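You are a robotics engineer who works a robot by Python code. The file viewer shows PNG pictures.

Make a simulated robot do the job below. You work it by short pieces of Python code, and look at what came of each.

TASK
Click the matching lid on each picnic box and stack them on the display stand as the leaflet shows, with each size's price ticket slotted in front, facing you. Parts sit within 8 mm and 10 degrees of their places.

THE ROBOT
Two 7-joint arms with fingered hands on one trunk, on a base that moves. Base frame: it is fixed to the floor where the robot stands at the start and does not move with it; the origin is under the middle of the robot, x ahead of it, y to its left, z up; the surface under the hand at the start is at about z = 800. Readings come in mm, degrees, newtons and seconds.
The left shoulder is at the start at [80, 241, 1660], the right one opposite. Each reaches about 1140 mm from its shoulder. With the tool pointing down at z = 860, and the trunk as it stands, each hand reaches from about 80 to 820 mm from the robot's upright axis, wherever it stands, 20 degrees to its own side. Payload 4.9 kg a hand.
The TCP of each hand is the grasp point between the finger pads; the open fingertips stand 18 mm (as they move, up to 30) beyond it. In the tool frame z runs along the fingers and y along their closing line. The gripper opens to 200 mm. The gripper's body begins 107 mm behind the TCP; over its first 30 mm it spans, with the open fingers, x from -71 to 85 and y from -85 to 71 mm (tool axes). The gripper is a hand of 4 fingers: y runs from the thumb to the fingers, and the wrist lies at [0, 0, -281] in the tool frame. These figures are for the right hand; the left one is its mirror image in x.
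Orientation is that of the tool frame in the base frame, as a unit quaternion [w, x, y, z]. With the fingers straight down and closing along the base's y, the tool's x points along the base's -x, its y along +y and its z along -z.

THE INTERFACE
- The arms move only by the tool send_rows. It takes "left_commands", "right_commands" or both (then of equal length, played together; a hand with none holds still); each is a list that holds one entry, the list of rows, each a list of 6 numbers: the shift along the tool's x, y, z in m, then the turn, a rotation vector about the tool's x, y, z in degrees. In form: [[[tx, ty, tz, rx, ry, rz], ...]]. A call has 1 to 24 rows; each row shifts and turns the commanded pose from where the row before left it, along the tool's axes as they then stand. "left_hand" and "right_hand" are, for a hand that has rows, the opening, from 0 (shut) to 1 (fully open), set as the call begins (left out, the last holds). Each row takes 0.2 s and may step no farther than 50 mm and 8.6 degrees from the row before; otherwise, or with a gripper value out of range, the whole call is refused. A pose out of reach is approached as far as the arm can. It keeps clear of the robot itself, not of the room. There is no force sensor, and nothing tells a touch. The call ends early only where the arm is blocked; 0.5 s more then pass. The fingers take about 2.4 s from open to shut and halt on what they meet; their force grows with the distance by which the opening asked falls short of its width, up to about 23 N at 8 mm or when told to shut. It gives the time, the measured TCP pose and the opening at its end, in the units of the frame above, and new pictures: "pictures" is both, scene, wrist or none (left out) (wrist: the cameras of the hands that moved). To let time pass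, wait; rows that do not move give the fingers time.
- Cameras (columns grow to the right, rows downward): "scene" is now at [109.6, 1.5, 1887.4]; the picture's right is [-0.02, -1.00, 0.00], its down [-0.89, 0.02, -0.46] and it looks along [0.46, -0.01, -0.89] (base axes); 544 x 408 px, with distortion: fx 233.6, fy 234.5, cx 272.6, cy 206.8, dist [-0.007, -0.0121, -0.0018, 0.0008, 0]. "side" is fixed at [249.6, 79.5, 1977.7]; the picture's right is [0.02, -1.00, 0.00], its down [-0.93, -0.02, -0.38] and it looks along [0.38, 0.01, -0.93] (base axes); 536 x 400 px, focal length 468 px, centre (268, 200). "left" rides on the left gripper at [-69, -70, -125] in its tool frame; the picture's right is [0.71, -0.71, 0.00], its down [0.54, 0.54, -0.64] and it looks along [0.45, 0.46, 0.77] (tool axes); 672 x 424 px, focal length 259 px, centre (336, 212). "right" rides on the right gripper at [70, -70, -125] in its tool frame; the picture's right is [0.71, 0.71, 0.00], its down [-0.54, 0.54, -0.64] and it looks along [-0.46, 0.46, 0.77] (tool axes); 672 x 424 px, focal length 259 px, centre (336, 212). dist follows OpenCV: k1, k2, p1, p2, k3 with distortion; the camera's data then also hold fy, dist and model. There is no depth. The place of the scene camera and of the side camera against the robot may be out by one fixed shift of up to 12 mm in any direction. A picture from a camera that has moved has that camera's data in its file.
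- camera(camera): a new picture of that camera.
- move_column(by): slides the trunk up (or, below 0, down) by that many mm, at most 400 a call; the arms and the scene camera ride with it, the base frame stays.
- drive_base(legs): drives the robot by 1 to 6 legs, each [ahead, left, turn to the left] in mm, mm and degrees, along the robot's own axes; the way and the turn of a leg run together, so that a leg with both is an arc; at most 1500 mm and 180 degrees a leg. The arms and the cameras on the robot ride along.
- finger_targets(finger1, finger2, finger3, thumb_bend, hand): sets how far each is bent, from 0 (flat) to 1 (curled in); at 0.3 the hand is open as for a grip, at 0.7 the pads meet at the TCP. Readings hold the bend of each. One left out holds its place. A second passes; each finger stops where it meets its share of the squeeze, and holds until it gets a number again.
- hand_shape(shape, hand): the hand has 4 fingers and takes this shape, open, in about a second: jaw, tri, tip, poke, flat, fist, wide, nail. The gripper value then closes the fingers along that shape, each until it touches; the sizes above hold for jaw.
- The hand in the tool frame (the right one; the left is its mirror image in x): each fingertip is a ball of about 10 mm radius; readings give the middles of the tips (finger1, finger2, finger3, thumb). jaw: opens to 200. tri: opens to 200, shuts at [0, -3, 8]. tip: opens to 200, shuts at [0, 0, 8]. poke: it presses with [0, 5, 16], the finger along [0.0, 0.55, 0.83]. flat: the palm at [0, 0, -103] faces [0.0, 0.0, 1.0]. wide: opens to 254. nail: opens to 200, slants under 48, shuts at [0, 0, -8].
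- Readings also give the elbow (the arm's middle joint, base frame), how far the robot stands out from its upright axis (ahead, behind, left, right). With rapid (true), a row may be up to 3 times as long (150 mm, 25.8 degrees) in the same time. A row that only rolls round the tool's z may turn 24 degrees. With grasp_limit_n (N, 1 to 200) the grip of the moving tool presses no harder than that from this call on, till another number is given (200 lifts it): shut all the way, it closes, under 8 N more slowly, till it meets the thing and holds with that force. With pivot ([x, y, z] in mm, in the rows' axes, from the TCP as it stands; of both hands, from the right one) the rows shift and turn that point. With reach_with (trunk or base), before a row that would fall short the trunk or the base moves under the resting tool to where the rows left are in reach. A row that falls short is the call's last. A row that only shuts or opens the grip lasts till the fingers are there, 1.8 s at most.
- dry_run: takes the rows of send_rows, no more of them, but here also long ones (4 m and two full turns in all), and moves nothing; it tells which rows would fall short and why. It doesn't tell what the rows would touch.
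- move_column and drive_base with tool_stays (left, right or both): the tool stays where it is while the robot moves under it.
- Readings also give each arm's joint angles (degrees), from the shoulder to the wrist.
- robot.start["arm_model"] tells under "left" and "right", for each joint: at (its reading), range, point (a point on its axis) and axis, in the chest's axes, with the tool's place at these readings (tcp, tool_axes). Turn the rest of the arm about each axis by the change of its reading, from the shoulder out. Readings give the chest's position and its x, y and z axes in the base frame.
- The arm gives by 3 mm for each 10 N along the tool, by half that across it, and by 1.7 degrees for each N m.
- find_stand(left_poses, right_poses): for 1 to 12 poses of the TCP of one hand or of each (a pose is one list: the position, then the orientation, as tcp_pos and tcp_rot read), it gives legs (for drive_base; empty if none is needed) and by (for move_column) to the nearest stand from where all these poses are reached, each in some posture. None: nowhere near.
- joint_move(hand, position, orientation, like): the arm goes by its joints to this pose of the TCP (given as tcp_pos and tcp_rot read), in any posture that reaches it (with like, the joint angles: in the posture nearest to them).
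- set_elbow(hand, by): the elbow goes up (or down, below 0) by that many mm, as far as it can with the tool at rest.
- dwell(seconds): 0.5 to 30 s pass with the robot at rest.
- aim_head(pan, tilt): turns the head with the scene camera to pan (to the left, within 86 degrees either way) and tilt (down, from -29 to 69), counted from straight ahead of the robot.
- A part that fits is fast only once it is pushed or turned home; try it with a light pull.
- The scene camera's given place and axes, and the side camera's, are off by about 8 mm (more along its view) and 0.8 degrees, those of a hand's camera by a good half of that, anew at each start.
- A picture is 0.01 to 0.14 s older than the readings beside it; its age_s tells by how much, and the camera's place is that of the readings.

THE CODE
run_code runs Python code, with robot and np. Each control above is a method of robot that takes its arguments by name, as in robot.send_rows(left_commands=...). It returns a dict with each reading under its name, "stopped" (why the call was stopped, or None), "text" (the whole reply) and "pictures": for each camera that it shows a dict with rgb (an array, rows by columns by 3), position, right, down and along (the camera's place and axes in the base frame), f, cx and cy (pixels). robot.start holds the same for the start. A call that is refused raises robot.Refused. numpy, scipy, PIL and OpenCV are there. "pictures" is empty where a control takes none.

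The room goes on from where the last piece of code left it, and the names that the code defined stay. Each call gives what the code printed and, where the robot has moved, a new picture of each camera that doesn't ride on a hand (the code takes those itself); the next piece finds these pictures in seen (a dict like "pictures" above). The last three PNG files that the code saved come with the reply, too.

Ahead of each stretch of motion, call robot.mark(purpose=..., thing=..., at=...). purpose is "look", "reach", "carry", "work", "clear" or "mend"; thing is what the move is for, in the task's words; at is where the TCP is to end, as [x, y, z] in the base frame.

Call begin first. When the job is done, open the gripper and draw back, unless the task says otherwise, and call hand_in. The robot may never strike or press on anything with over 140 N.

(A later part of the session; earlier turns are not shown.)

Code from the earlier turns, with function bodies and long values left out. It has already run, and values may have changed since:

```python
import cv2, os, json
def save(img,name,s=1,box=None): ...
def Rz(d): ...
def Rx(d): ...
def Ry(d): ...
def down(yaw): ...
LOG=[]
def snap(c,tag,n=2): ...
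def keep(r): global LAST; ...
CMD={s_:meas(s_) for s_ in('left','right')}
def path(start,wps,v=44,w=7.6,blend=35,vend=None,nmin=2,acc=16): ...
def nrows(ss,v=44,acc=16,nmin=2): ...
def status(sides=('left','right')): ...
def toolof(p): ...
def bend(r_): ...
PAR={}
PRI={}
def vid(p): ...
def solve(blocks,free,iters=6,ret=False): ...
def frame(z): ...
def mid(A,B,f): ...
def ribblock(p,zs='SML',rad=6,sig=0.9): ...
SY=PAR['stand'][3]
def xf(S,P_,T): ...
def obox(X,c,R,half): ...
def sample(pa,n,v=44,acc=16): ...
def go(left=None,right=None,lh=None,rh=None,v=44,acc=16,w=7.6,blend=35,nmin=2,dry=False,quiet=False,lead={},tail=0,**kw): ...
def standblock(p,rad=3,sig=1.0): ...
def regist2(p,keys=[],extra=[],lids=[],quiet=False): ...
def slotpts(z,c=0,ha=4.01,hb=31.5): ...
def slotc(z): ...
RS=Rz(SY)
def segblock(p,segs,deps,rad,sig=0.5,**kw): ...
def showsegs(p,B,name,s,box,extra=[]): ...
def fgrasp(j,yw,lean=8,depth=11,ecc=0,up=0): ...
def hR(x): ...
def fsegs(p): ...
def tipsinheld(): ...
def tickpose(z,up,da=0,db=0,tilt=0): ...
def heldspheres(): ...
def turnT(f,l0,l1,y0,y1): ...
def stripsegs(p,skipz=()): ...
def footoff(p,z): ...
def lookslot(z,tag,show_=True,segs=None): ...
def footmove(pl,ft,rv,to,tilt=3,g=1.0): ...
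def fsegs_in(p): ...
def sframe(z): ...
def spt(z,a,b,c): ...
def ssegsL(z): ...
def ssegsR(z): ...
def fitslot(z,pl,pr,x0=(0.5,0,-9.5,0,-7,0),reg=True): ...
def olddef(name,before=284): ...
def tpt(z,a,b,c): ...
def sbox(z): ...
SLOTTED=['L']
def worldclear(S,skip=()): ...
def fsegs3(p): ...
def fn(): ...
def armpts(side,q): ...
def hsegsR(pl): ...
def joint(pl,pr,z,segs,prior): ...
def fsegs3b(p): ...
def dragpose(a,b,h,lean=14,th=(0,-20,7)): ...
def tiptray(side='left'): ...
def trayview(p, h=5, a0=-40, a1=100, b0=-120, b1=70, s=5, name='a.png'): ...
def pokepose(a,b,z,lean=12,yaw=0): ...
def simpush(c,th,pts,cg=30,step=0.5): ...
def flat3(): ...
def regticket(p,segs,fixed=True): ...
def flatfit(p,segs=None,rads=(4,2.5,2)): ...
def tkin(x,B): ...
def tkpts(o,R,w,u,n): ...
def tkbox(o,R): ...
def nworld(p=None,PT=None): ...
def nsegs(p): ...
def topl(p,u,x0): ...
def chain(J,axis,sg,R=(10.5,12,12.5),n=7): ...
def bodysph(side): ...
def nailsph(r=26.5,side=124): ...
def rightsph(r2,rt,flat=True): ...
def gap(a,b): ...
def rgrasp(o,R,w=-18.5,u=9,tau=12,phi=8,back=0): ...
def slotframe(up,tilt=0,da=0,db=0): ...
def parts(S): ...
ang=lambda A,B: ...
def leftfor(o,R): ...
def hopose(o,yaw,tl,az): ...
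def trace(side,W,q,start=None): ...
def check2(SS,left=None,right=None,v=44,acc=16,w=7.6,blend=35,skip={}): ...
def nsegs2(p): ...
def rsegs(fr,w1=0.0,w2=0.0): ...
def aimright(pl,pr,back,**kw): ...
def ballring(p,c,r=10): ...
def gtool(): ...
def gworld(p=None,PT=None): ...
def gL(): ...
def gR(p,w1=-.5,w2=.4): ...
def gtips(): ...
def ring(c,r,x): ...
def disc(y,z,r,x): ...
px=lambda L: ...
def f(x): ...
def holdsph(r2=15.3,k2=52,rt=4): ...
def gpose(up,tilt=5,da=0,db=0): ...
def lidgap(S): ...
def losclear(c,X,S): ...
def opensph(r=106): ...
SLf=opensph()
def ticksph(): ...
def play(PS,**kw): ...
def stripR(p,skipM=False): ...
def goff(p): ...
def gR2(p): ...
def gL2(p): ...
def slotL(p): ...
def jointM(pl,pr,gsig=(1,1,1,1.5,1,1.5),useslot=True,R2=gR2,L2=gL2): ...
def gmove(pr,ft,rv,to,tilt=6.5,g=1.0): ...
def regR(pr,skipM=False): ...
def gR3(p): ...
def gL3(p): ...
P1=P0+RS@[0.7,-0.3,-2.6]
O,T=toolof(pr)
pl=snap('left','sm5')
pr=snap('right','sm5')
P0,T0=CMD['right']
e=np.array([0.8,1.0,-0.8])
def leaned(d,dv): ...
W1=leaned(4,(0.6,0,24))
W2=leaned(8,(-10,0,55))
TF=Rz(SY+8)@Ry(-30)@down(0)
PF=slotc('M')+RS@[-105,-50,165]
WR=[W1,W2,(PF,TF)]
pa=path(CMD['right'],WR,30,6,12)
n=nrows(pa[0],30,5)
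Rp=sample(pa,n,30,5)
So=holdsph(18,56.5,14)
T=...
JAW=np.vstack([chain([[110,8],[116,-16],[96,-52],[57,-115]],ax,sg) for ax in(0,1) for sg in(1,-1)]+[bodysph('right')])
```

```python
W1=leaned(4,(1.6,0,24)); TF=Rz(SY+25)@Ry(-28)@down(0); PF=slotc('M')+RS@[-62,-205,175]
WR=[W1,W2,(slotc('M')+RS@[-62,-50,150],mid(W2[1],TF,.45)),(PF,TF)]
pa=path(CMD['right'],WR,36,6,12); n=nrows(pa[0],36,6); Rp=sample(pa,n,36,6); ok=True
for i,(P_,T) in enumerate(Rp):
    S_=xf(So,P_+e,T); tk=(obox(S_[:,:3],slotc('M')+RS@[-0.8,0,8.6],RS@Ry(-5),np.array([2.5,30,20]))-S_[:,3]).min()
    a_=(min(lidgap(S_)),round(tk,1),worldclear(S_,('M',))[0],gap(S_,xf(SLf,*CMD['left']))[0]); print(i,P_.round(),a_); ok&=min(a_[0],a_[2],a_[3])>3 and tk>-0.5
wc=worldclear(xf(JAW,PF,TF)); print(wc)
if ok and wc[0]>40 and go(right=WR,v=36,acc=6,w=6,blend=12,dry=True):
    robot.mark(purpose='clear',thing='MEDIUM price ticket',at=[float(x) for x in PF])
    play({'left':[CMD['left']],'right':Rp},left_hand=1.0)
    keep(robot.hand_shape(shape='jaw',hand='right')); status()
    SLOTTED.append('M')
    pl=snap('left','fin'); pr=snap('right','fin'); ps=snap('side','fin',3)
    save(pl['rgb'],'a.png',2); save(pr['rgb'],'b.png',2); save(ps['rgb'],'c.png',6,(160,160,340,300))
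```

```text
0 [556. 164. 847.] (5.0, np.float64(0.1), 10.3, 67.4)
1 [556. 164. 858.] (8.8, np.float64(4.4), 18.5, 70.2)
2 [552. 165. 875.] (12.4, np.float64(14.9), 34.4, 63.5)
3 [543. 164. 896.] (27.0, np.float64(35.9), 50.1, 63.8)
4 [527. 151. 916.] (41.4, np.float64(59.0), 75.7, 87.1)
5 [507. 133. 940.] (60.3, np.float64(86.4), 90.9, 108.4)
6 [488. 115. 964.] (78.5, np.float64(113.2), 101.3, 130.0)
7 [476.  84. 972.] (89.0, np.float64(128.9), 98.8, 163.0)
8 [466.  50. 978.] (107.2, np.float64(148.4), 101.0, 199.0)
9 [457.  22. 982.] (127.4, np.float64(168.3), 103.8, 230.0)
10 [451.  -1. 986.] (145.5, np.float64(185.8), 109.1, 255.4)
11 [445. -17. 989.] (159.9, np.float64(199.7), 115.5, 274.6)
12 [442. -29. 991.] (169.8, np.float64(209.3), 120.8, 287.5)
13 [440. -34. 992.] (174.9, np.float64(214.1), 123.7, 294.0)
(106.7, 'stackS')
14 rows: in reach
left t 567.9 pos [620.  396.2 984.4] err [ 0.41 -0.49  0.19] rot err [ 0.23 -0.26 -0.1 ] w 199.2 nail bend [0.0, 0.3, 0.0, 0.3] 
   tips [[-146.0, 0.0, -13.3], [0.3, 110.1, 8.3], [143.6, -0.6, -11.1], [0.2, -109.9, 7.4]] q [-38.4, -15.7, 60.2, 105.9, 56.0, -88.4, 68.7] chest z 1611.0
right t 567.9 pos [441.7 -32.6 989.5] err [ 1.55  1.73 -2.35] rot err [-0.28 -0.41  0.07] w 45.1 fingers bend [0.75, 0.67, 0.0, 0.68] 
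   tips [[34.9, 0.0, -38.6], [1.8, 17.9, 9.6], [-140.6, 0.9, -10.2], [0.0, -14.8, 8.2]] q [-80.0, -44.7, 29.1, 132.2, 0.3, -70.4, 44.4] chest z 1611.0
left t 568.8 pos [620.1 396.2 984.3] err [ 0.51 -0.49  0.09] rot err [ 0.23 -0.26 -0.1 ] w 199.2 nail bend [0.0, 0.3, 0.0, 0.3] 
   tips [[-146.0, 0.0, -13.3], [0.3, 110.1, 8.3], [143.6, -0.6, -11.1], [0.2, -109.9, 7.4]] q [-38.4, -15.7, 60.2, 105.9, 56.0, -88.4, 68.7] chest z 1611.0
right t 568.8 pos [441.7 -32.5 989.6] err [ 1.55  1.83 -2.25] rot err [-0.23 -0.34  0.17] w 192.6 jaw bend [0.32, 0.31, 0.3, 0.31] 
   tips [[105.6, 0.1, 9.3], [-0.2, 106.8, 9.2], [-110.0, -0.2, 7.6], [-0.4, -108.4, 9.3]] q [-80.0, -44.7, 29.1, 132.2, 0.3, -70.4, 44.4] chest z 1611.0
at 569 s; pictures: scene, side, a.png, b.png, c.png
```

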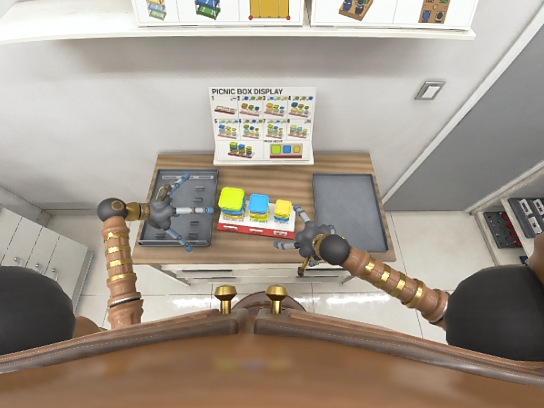

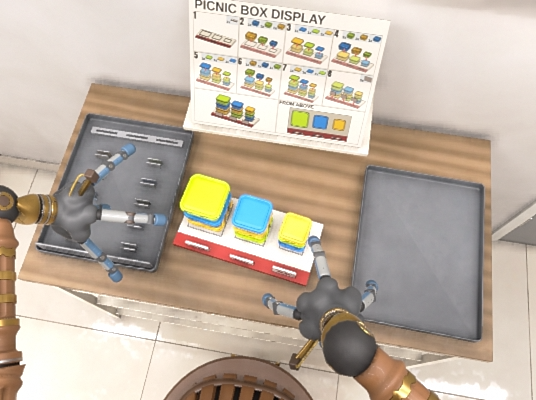

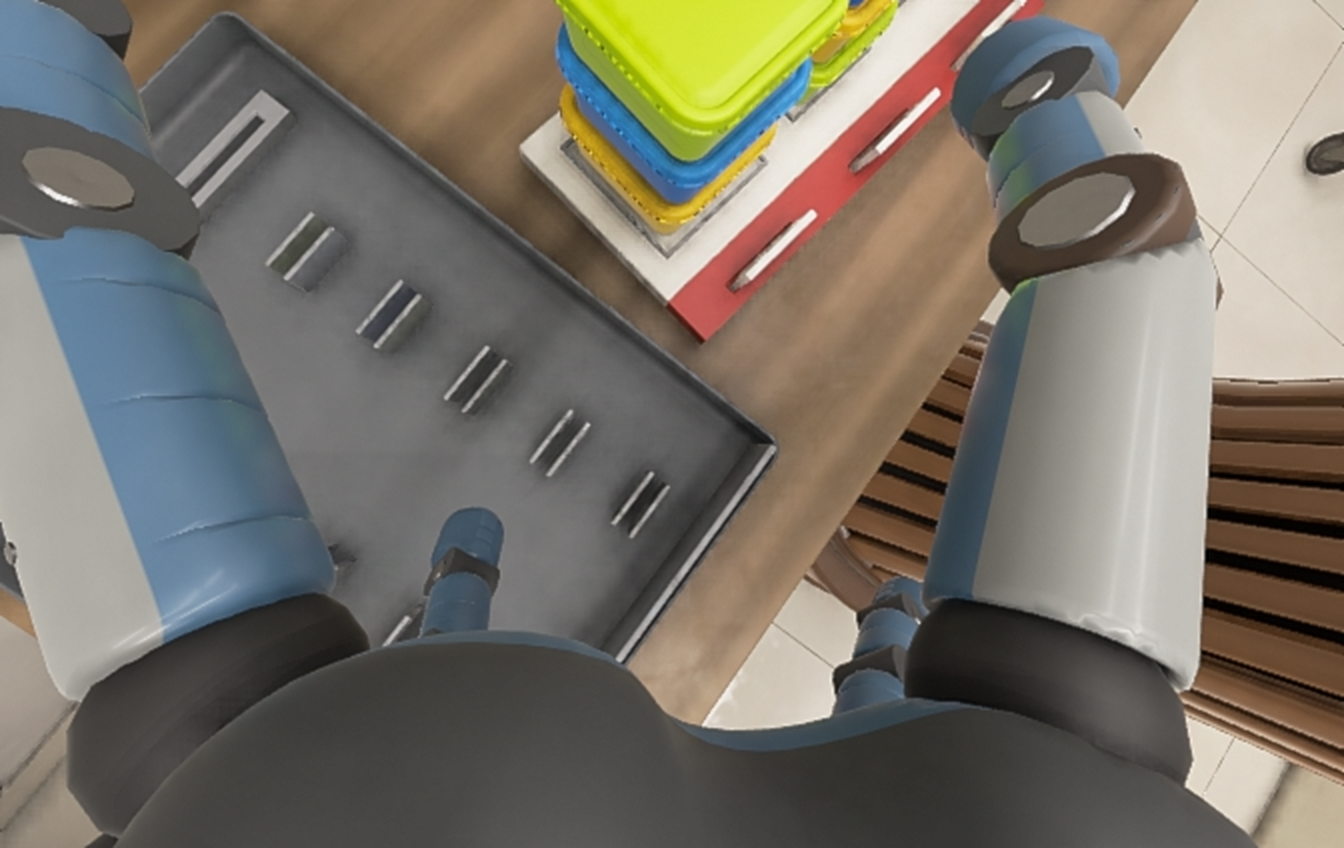

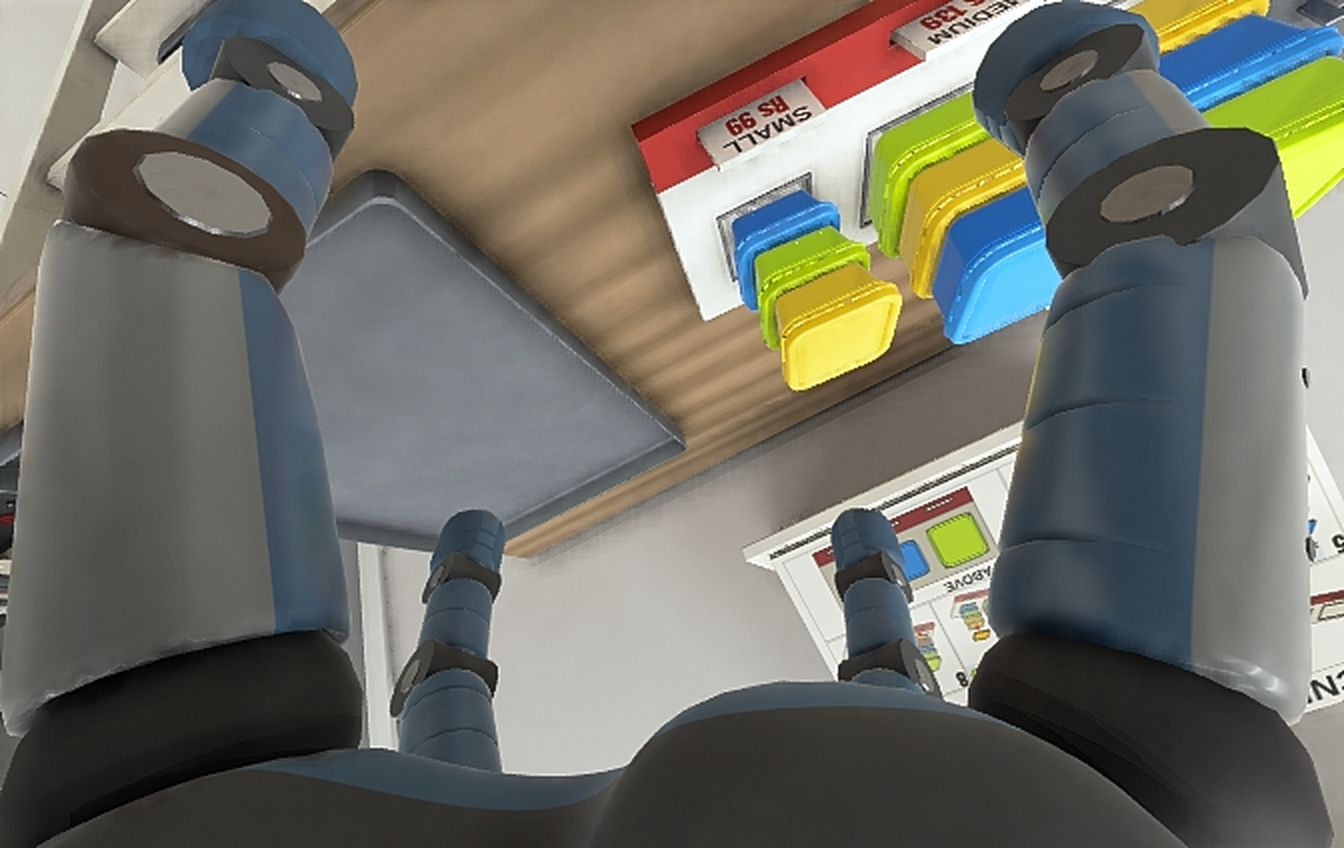

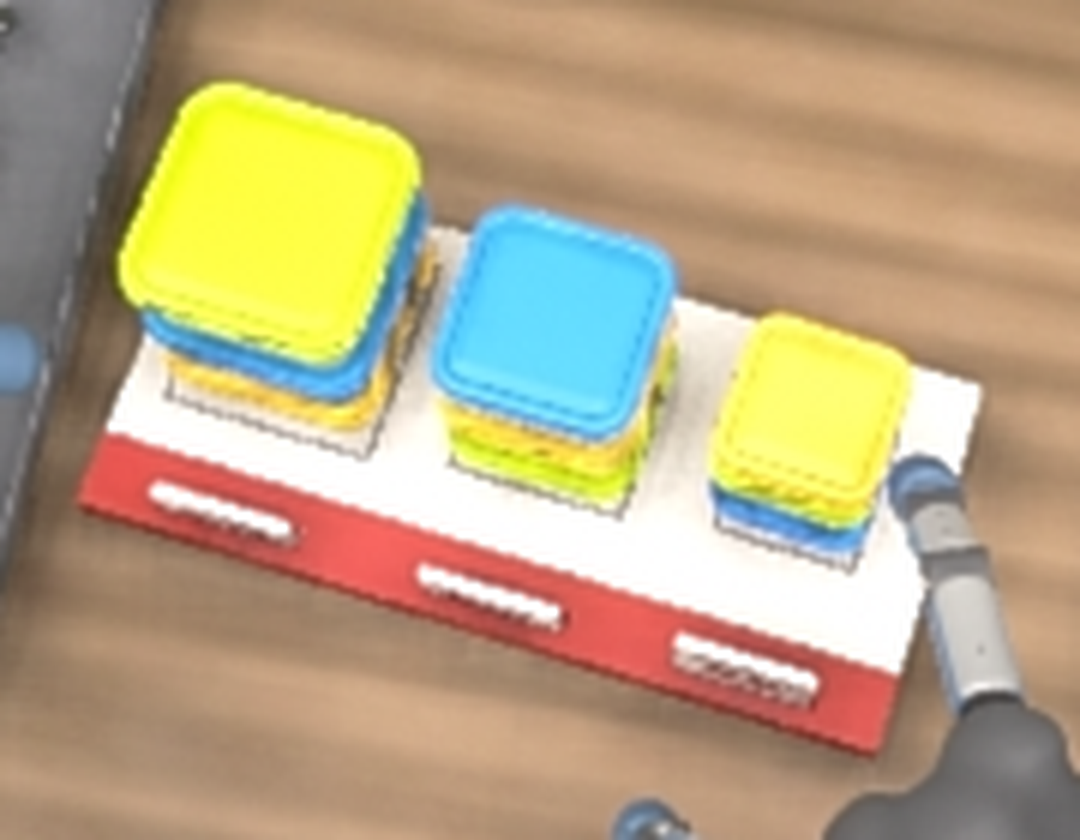

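```python
def sframe(z):
    x=PAR['q'+z]; R=RS@Rz(x[5])@Ry(x[4])@Rx(x[3])@np.array([[0,0,-1],[-1,0,0],[0,1,0.]]); return slotc(z)+RS@x[:3]+R[:,1]*20,R
def slotsL(p):
    L=[]
    for z in'LM':
        X=slotpts(z); L.append((X[1],X[2],slotc(z),-1,dict(ch=(1,0,0),thr=2,step=.6,f0=.1,f1=.9)))
    return L
def qsegs(z):
    o,R=sframe(z); f=lambda w,u,n:tkpts(o,R,w,u,n); m=dict(mask=False,step=1.0,ch=(0,.5,.5),thr=3)
    return [(f(-1,1,1),f(1,1,1),f(0,1,-1),1,m),(f(-1,1,-1),f(1,1,-1),f(0,1,1),1,m),(f(1,1,1),f(1,1,-1),f(0,1,0),1,dict(m,step=.4,f0=.3,f1=.7)),
            (f(-1,-1,1),f(-1,1,1),f(-1,0,-1),1,dict(m,f0=.35,f1=.9)),(f(-1,-1,-1),f(-1,1,-1),f(-1,0,1),1,dict(m,f0=.3,f1=.9))]
PRI[vid(pl)]=(np.zeros(6),np.array([1.2,1.2,1.2,.15,.15,.15])); B=regist2(pl,[]); 
for z in'LM':
    PAR['q'+z]=np.array([0.6,0,-11.3,0,-7,0.]); PRI['q'+z]=(np.array([0,0,-11.3,0,0,0.]),np.array([1,1,.5,1,10,1.]))
BB=[]
for z in'LM':
    for rad in(2,1.5,1.2):
        b=segblock(pl,lambda z=z:qsegs(z),['q'+z],rad); sd=solve([b],['q'+z],6)
    print(z,PAR['q'+z],sd,np.bincount(b[0].idx),np.median(np.abs(b[0]()))); BB.append(b)
showsegs(pl,BB,'a.png',9,(350,35,485,160),[('line',slotpts('M')),('line',slotpts('L'))]); save(pl['rgb'],'b.png',9,(350,35,485,160))
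print(PAR.get('sL'),PAR.get('sS'))
```

```text
dv [-0.49  2.45 -1.4   0.28  0.09  0.13] +- [0.76 0.84 1.05] [(76, 0.11)]
L [  0.44   1.63 -11.47  -0.63  -5.82  -0.09] {'qL': array([0.53, 0.55, 0.48, 0.94, 0.78, 0.31])} [39 30  4  6  4] 0.4519621751917351
M [  0.48   0.16 -11.25  -0.13  -6.29   0.36] {'qM': array([0.53, 0.97, 0.5 , 0.97, 0.79, 0.33])} [35 35  0 12 13] 0.4530060445339187
[  0.28  -0.03 -11.24   0.46  -5.83  -0.02] [  0.27  -0.05 -11.35   0.31   0.27   0.15]
at 569 s; pictures: a.png, b.png
```

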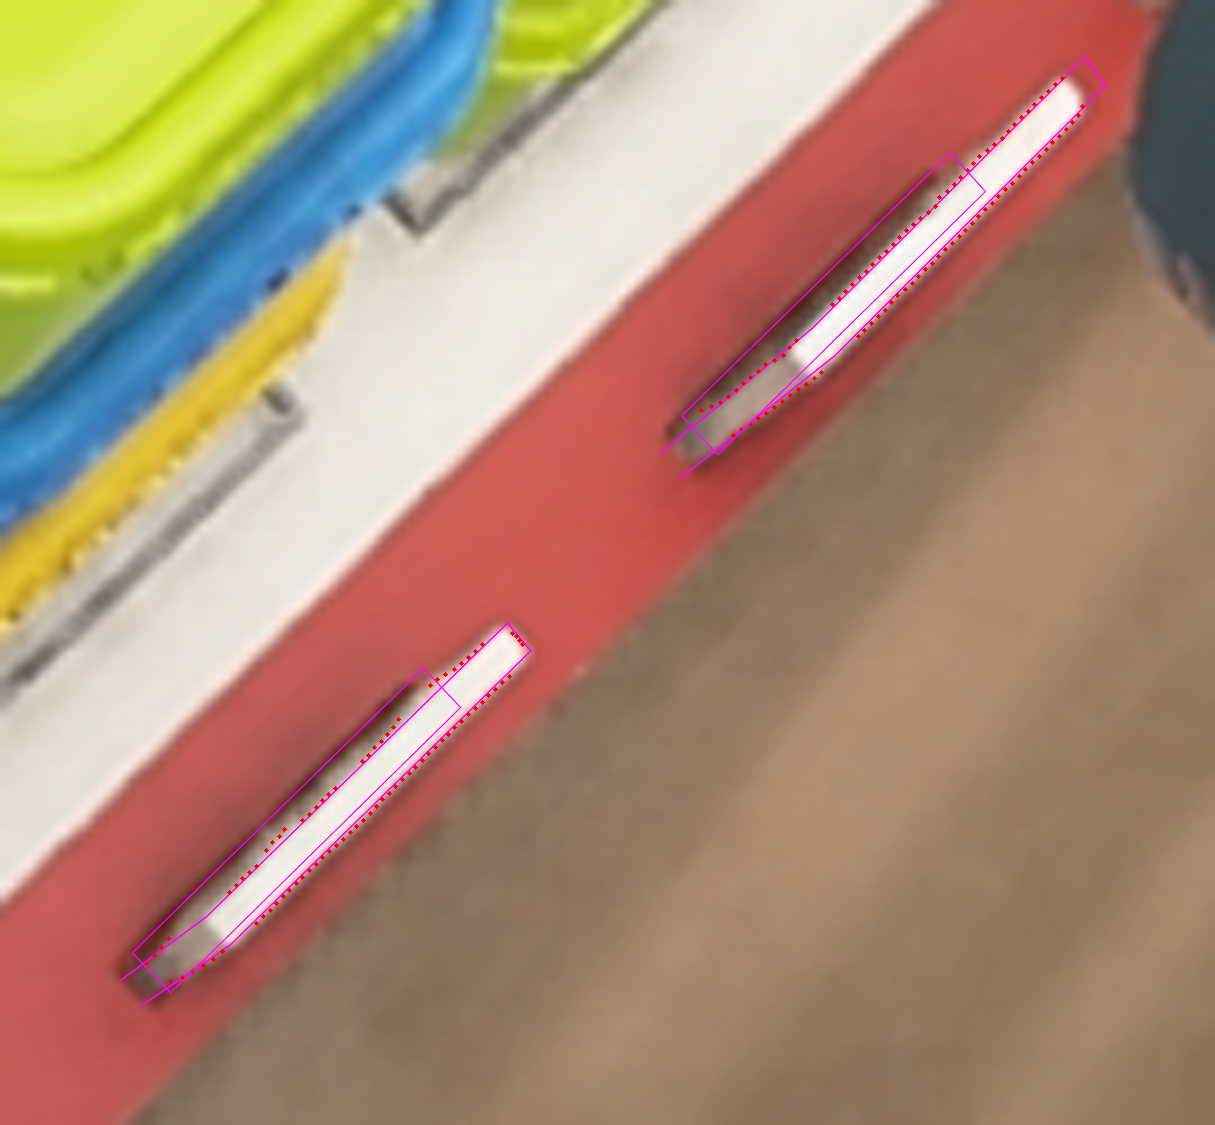

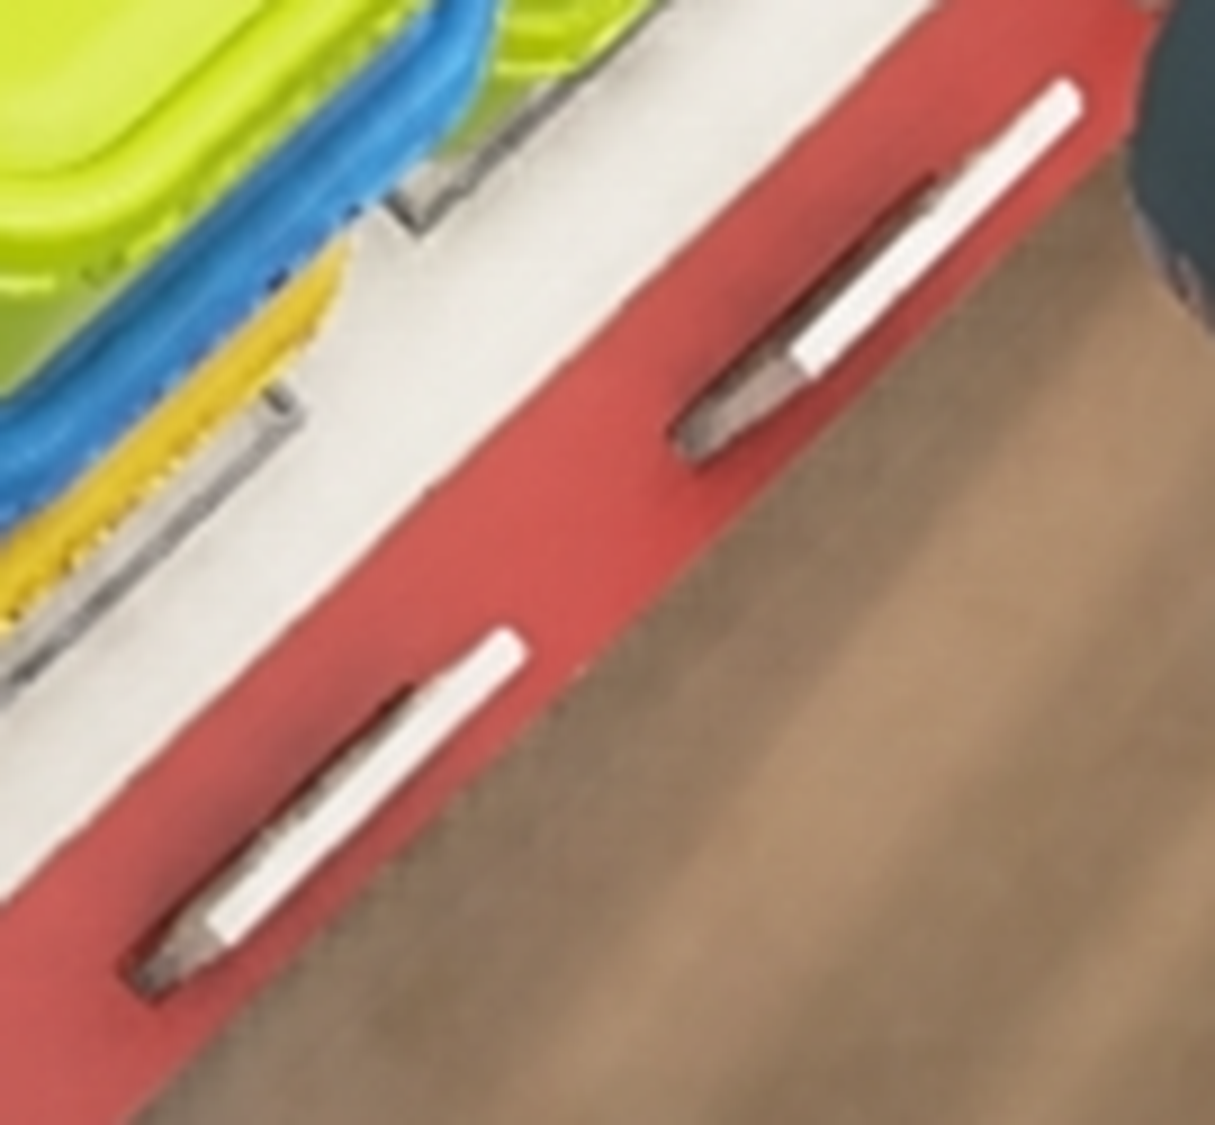

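```python
PAR[vid(pl)][:]=PAR[vid([x for x in LOG if x.get('tag')=='sm2'][0])]; PRI[vid(pl)]=(PAR[vid(pl)].copy(),np.array([1,1,1,.12,.12,.12]))
for rad in(2,1.5):
    B=[b for b in[standblock(pl,2.5),ribblock(pl,rad=2),segblock(pl,lambda:slotsL(pl),[],rad,sig=.3)] if b]; solve(B,[vid(pl)],5)
print(PAR[vid(pl)],[len(b[0].e) for b in B])
def qsegs2(z):
    o,R=sframe(z); f=lambda w,u,n:tkpts(o,R,w,u,n)
    return qsegs(z)+[(f(-1,1,1),f(-1,1,-1),f(0,1,0),1,dict(mask=False,ch=(0,.5,.5),thr=3,step=.4,f0=.3,f1=.7))]
for z in'LM':
    PRI['q'+z]=(np.array([0,0,-10,0,0,0.]),np.array([1,.7,4,1,10,1.]))
    for rad in(3,2,1.2):
        b=segblock(pl,lambda z=z:qsegs2(z),['q'+z],rad); sd=solve([b],['q'+z],6)
    print(z,PAR['q'+z],sd,np.bincount(b[0].idx))
a_=[x for x in LOG if x.get('tag')=='m0' and x['cam']=='side'][0]['rgb'].astype(float); b_=ps['rgb'].astype(float)
for nm,(x0,y0,x1,y1) in dict(L=(178,170,234,226),M=(230,192,274,244),S=(276,210,308,254)).items():
    A=a_[y0:y1,x0:x1].mean(2).astype(np.float32); B_=b_[y0:y1,x0:x1].mean(2).astype(np.float32)
    cc,Wm=cv2.findTransformECC(A,B_,np.eye(2,3,dtype=np.float32),cv2.MOTION_TRANSLATION); print(nm,'shift px',Wm[:,2],round(cc,3))
save(np.hstack([a_[160:300,160:340],b_[160:300,160:340]]),'a.png',4)
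save(ps['rgb'],'b.png',5,(180,0,400,160))
save(np.rot90(pr['rgb'],2),'c.png',4,(0,200,380,424))
for k in ('yL','bL','gL','gM','yM','bM','bS','gS','yS'):
    x=PAR['ol_'+k]; print(k,(RS.T@np.r_[x[:2]-frame(k[1])[:2],0])[:2].round(1),'z',round(x[2],1),'yaw',round((x[3]-SY+45)%90-45,1),'tilt',x[4:6])
```

```text
[-1.19  0.12 -1.22  0.07  0.19  0.14] [70, 4, 15]
L [ 0.4   0.17 -7.9  -0.16 -6.02 -0.11] {'qL': array([0.52, 0.65, 1.21, 0.59, 0.77, 0.3 ])} [39 32  4  6  5  4]
M [  1.     0.24 -10.42  -0.61  -7.14   0.01] {'qM': array([0.52, 0.68, 0.93, 0.63, 0.77, 0.33])} [35 36  3 11 12  3]
L shift px [0.04 0.1 ] 0.967
M shift px [0.15 0.07] 0.961
S shift px [-0.15 -0.08] 0.944
yL [ 2.5 -0. ] z 857.4 yaw 0.2 tilt [-0.24 -0.3 ]
bL [ 0.6 -1.5] z 901.6 yaw -0.1 tilt [-0.04  0.01]
gL [ 0.6 -1.6] z 945.1 yaw 0.1 tilt [ 0.12 -0.1 ]
gM [-2.  -0.8] z 853.4 yaw 0.4 tilt [-0.12  0.27]
yM [-2.9  1.6] z 893.6 yaw -1.8 tilt [-0.03  0.68]
bM [-2.3  0.3] z 933.3 yaw 0.5 tilt [-0.54  0.51]
bS [1.  1.9] z 849.4 yaw -1.5 tilt [ 0.04 -0.09]
gS [0.8 2.2] z 884.9 yaw -2.6 tilt [ 0.35 -0.22]
yS [-2.9  0.8] z 919.2 yaw -1.3 tilt [-0.16 -0.64]
at 569 s; pictures: a.png, b.png, c.png
```

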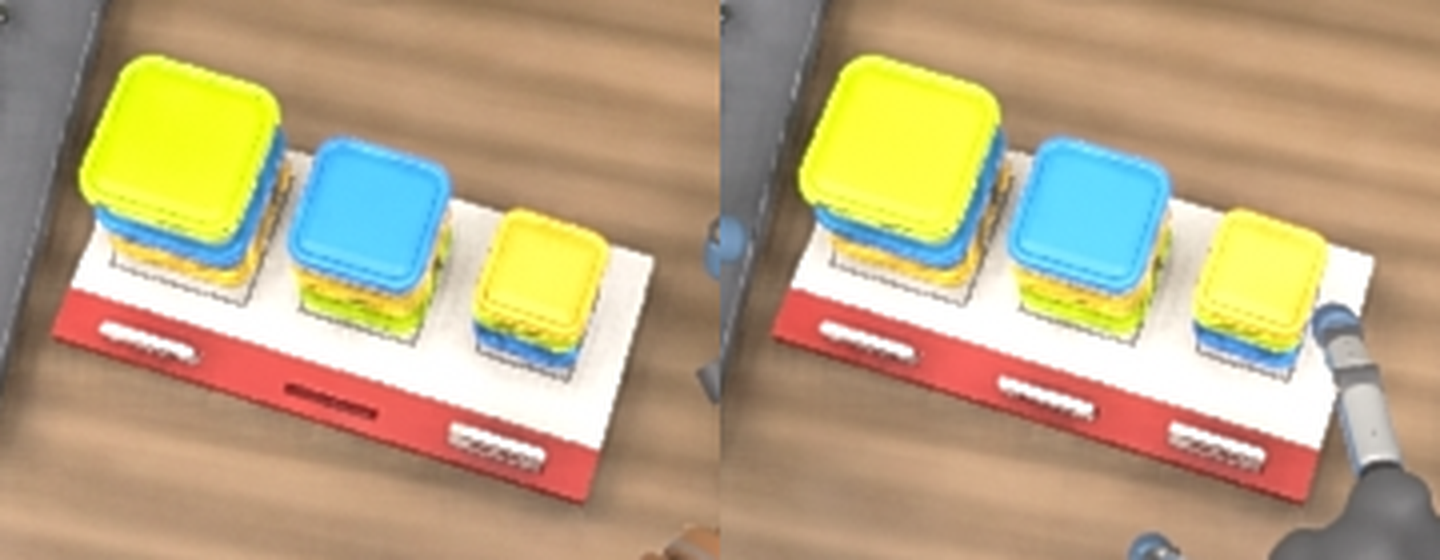

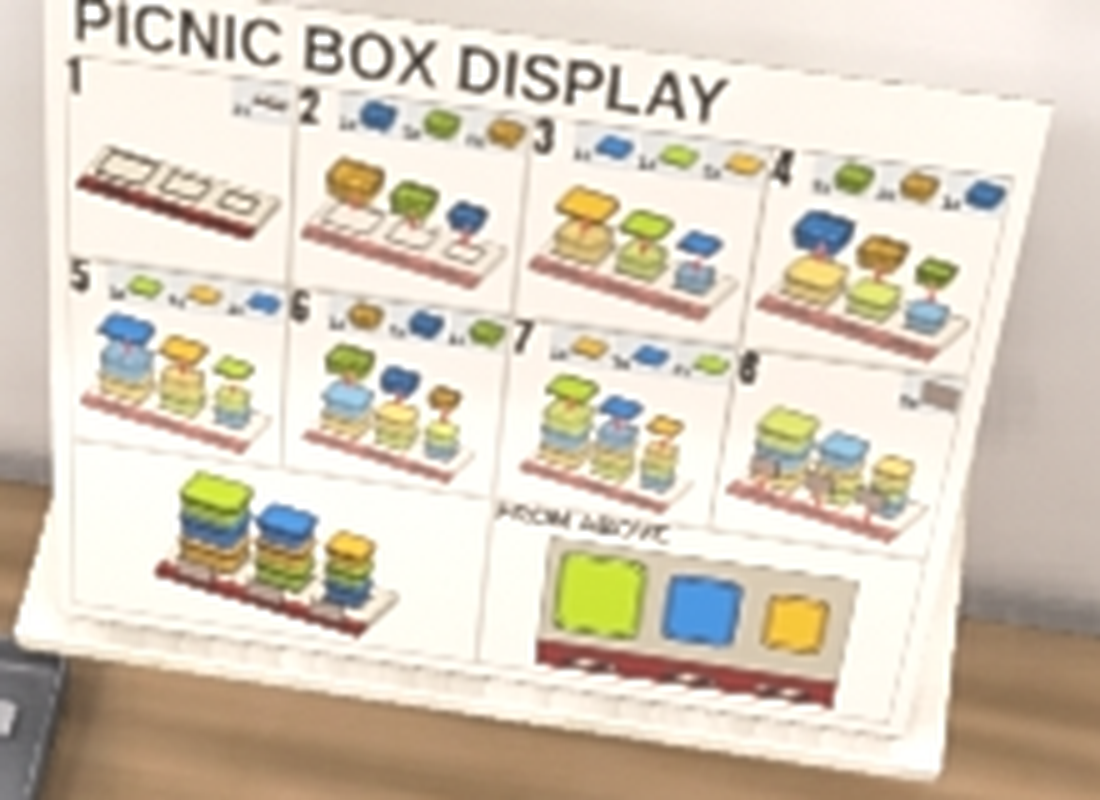

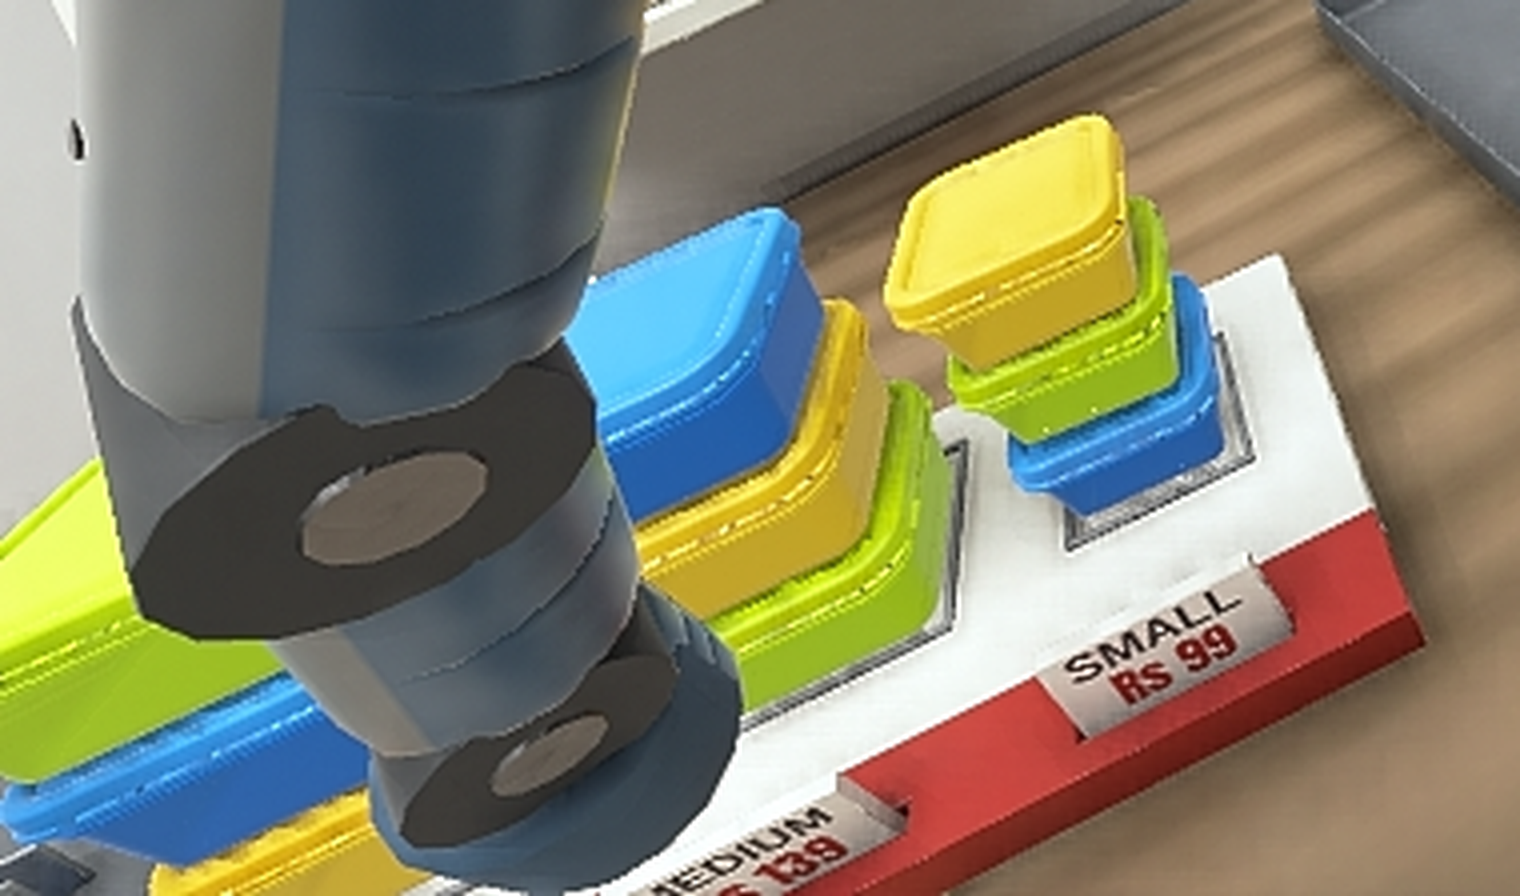

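Request:
hand_in()

```text
Handed in.
```

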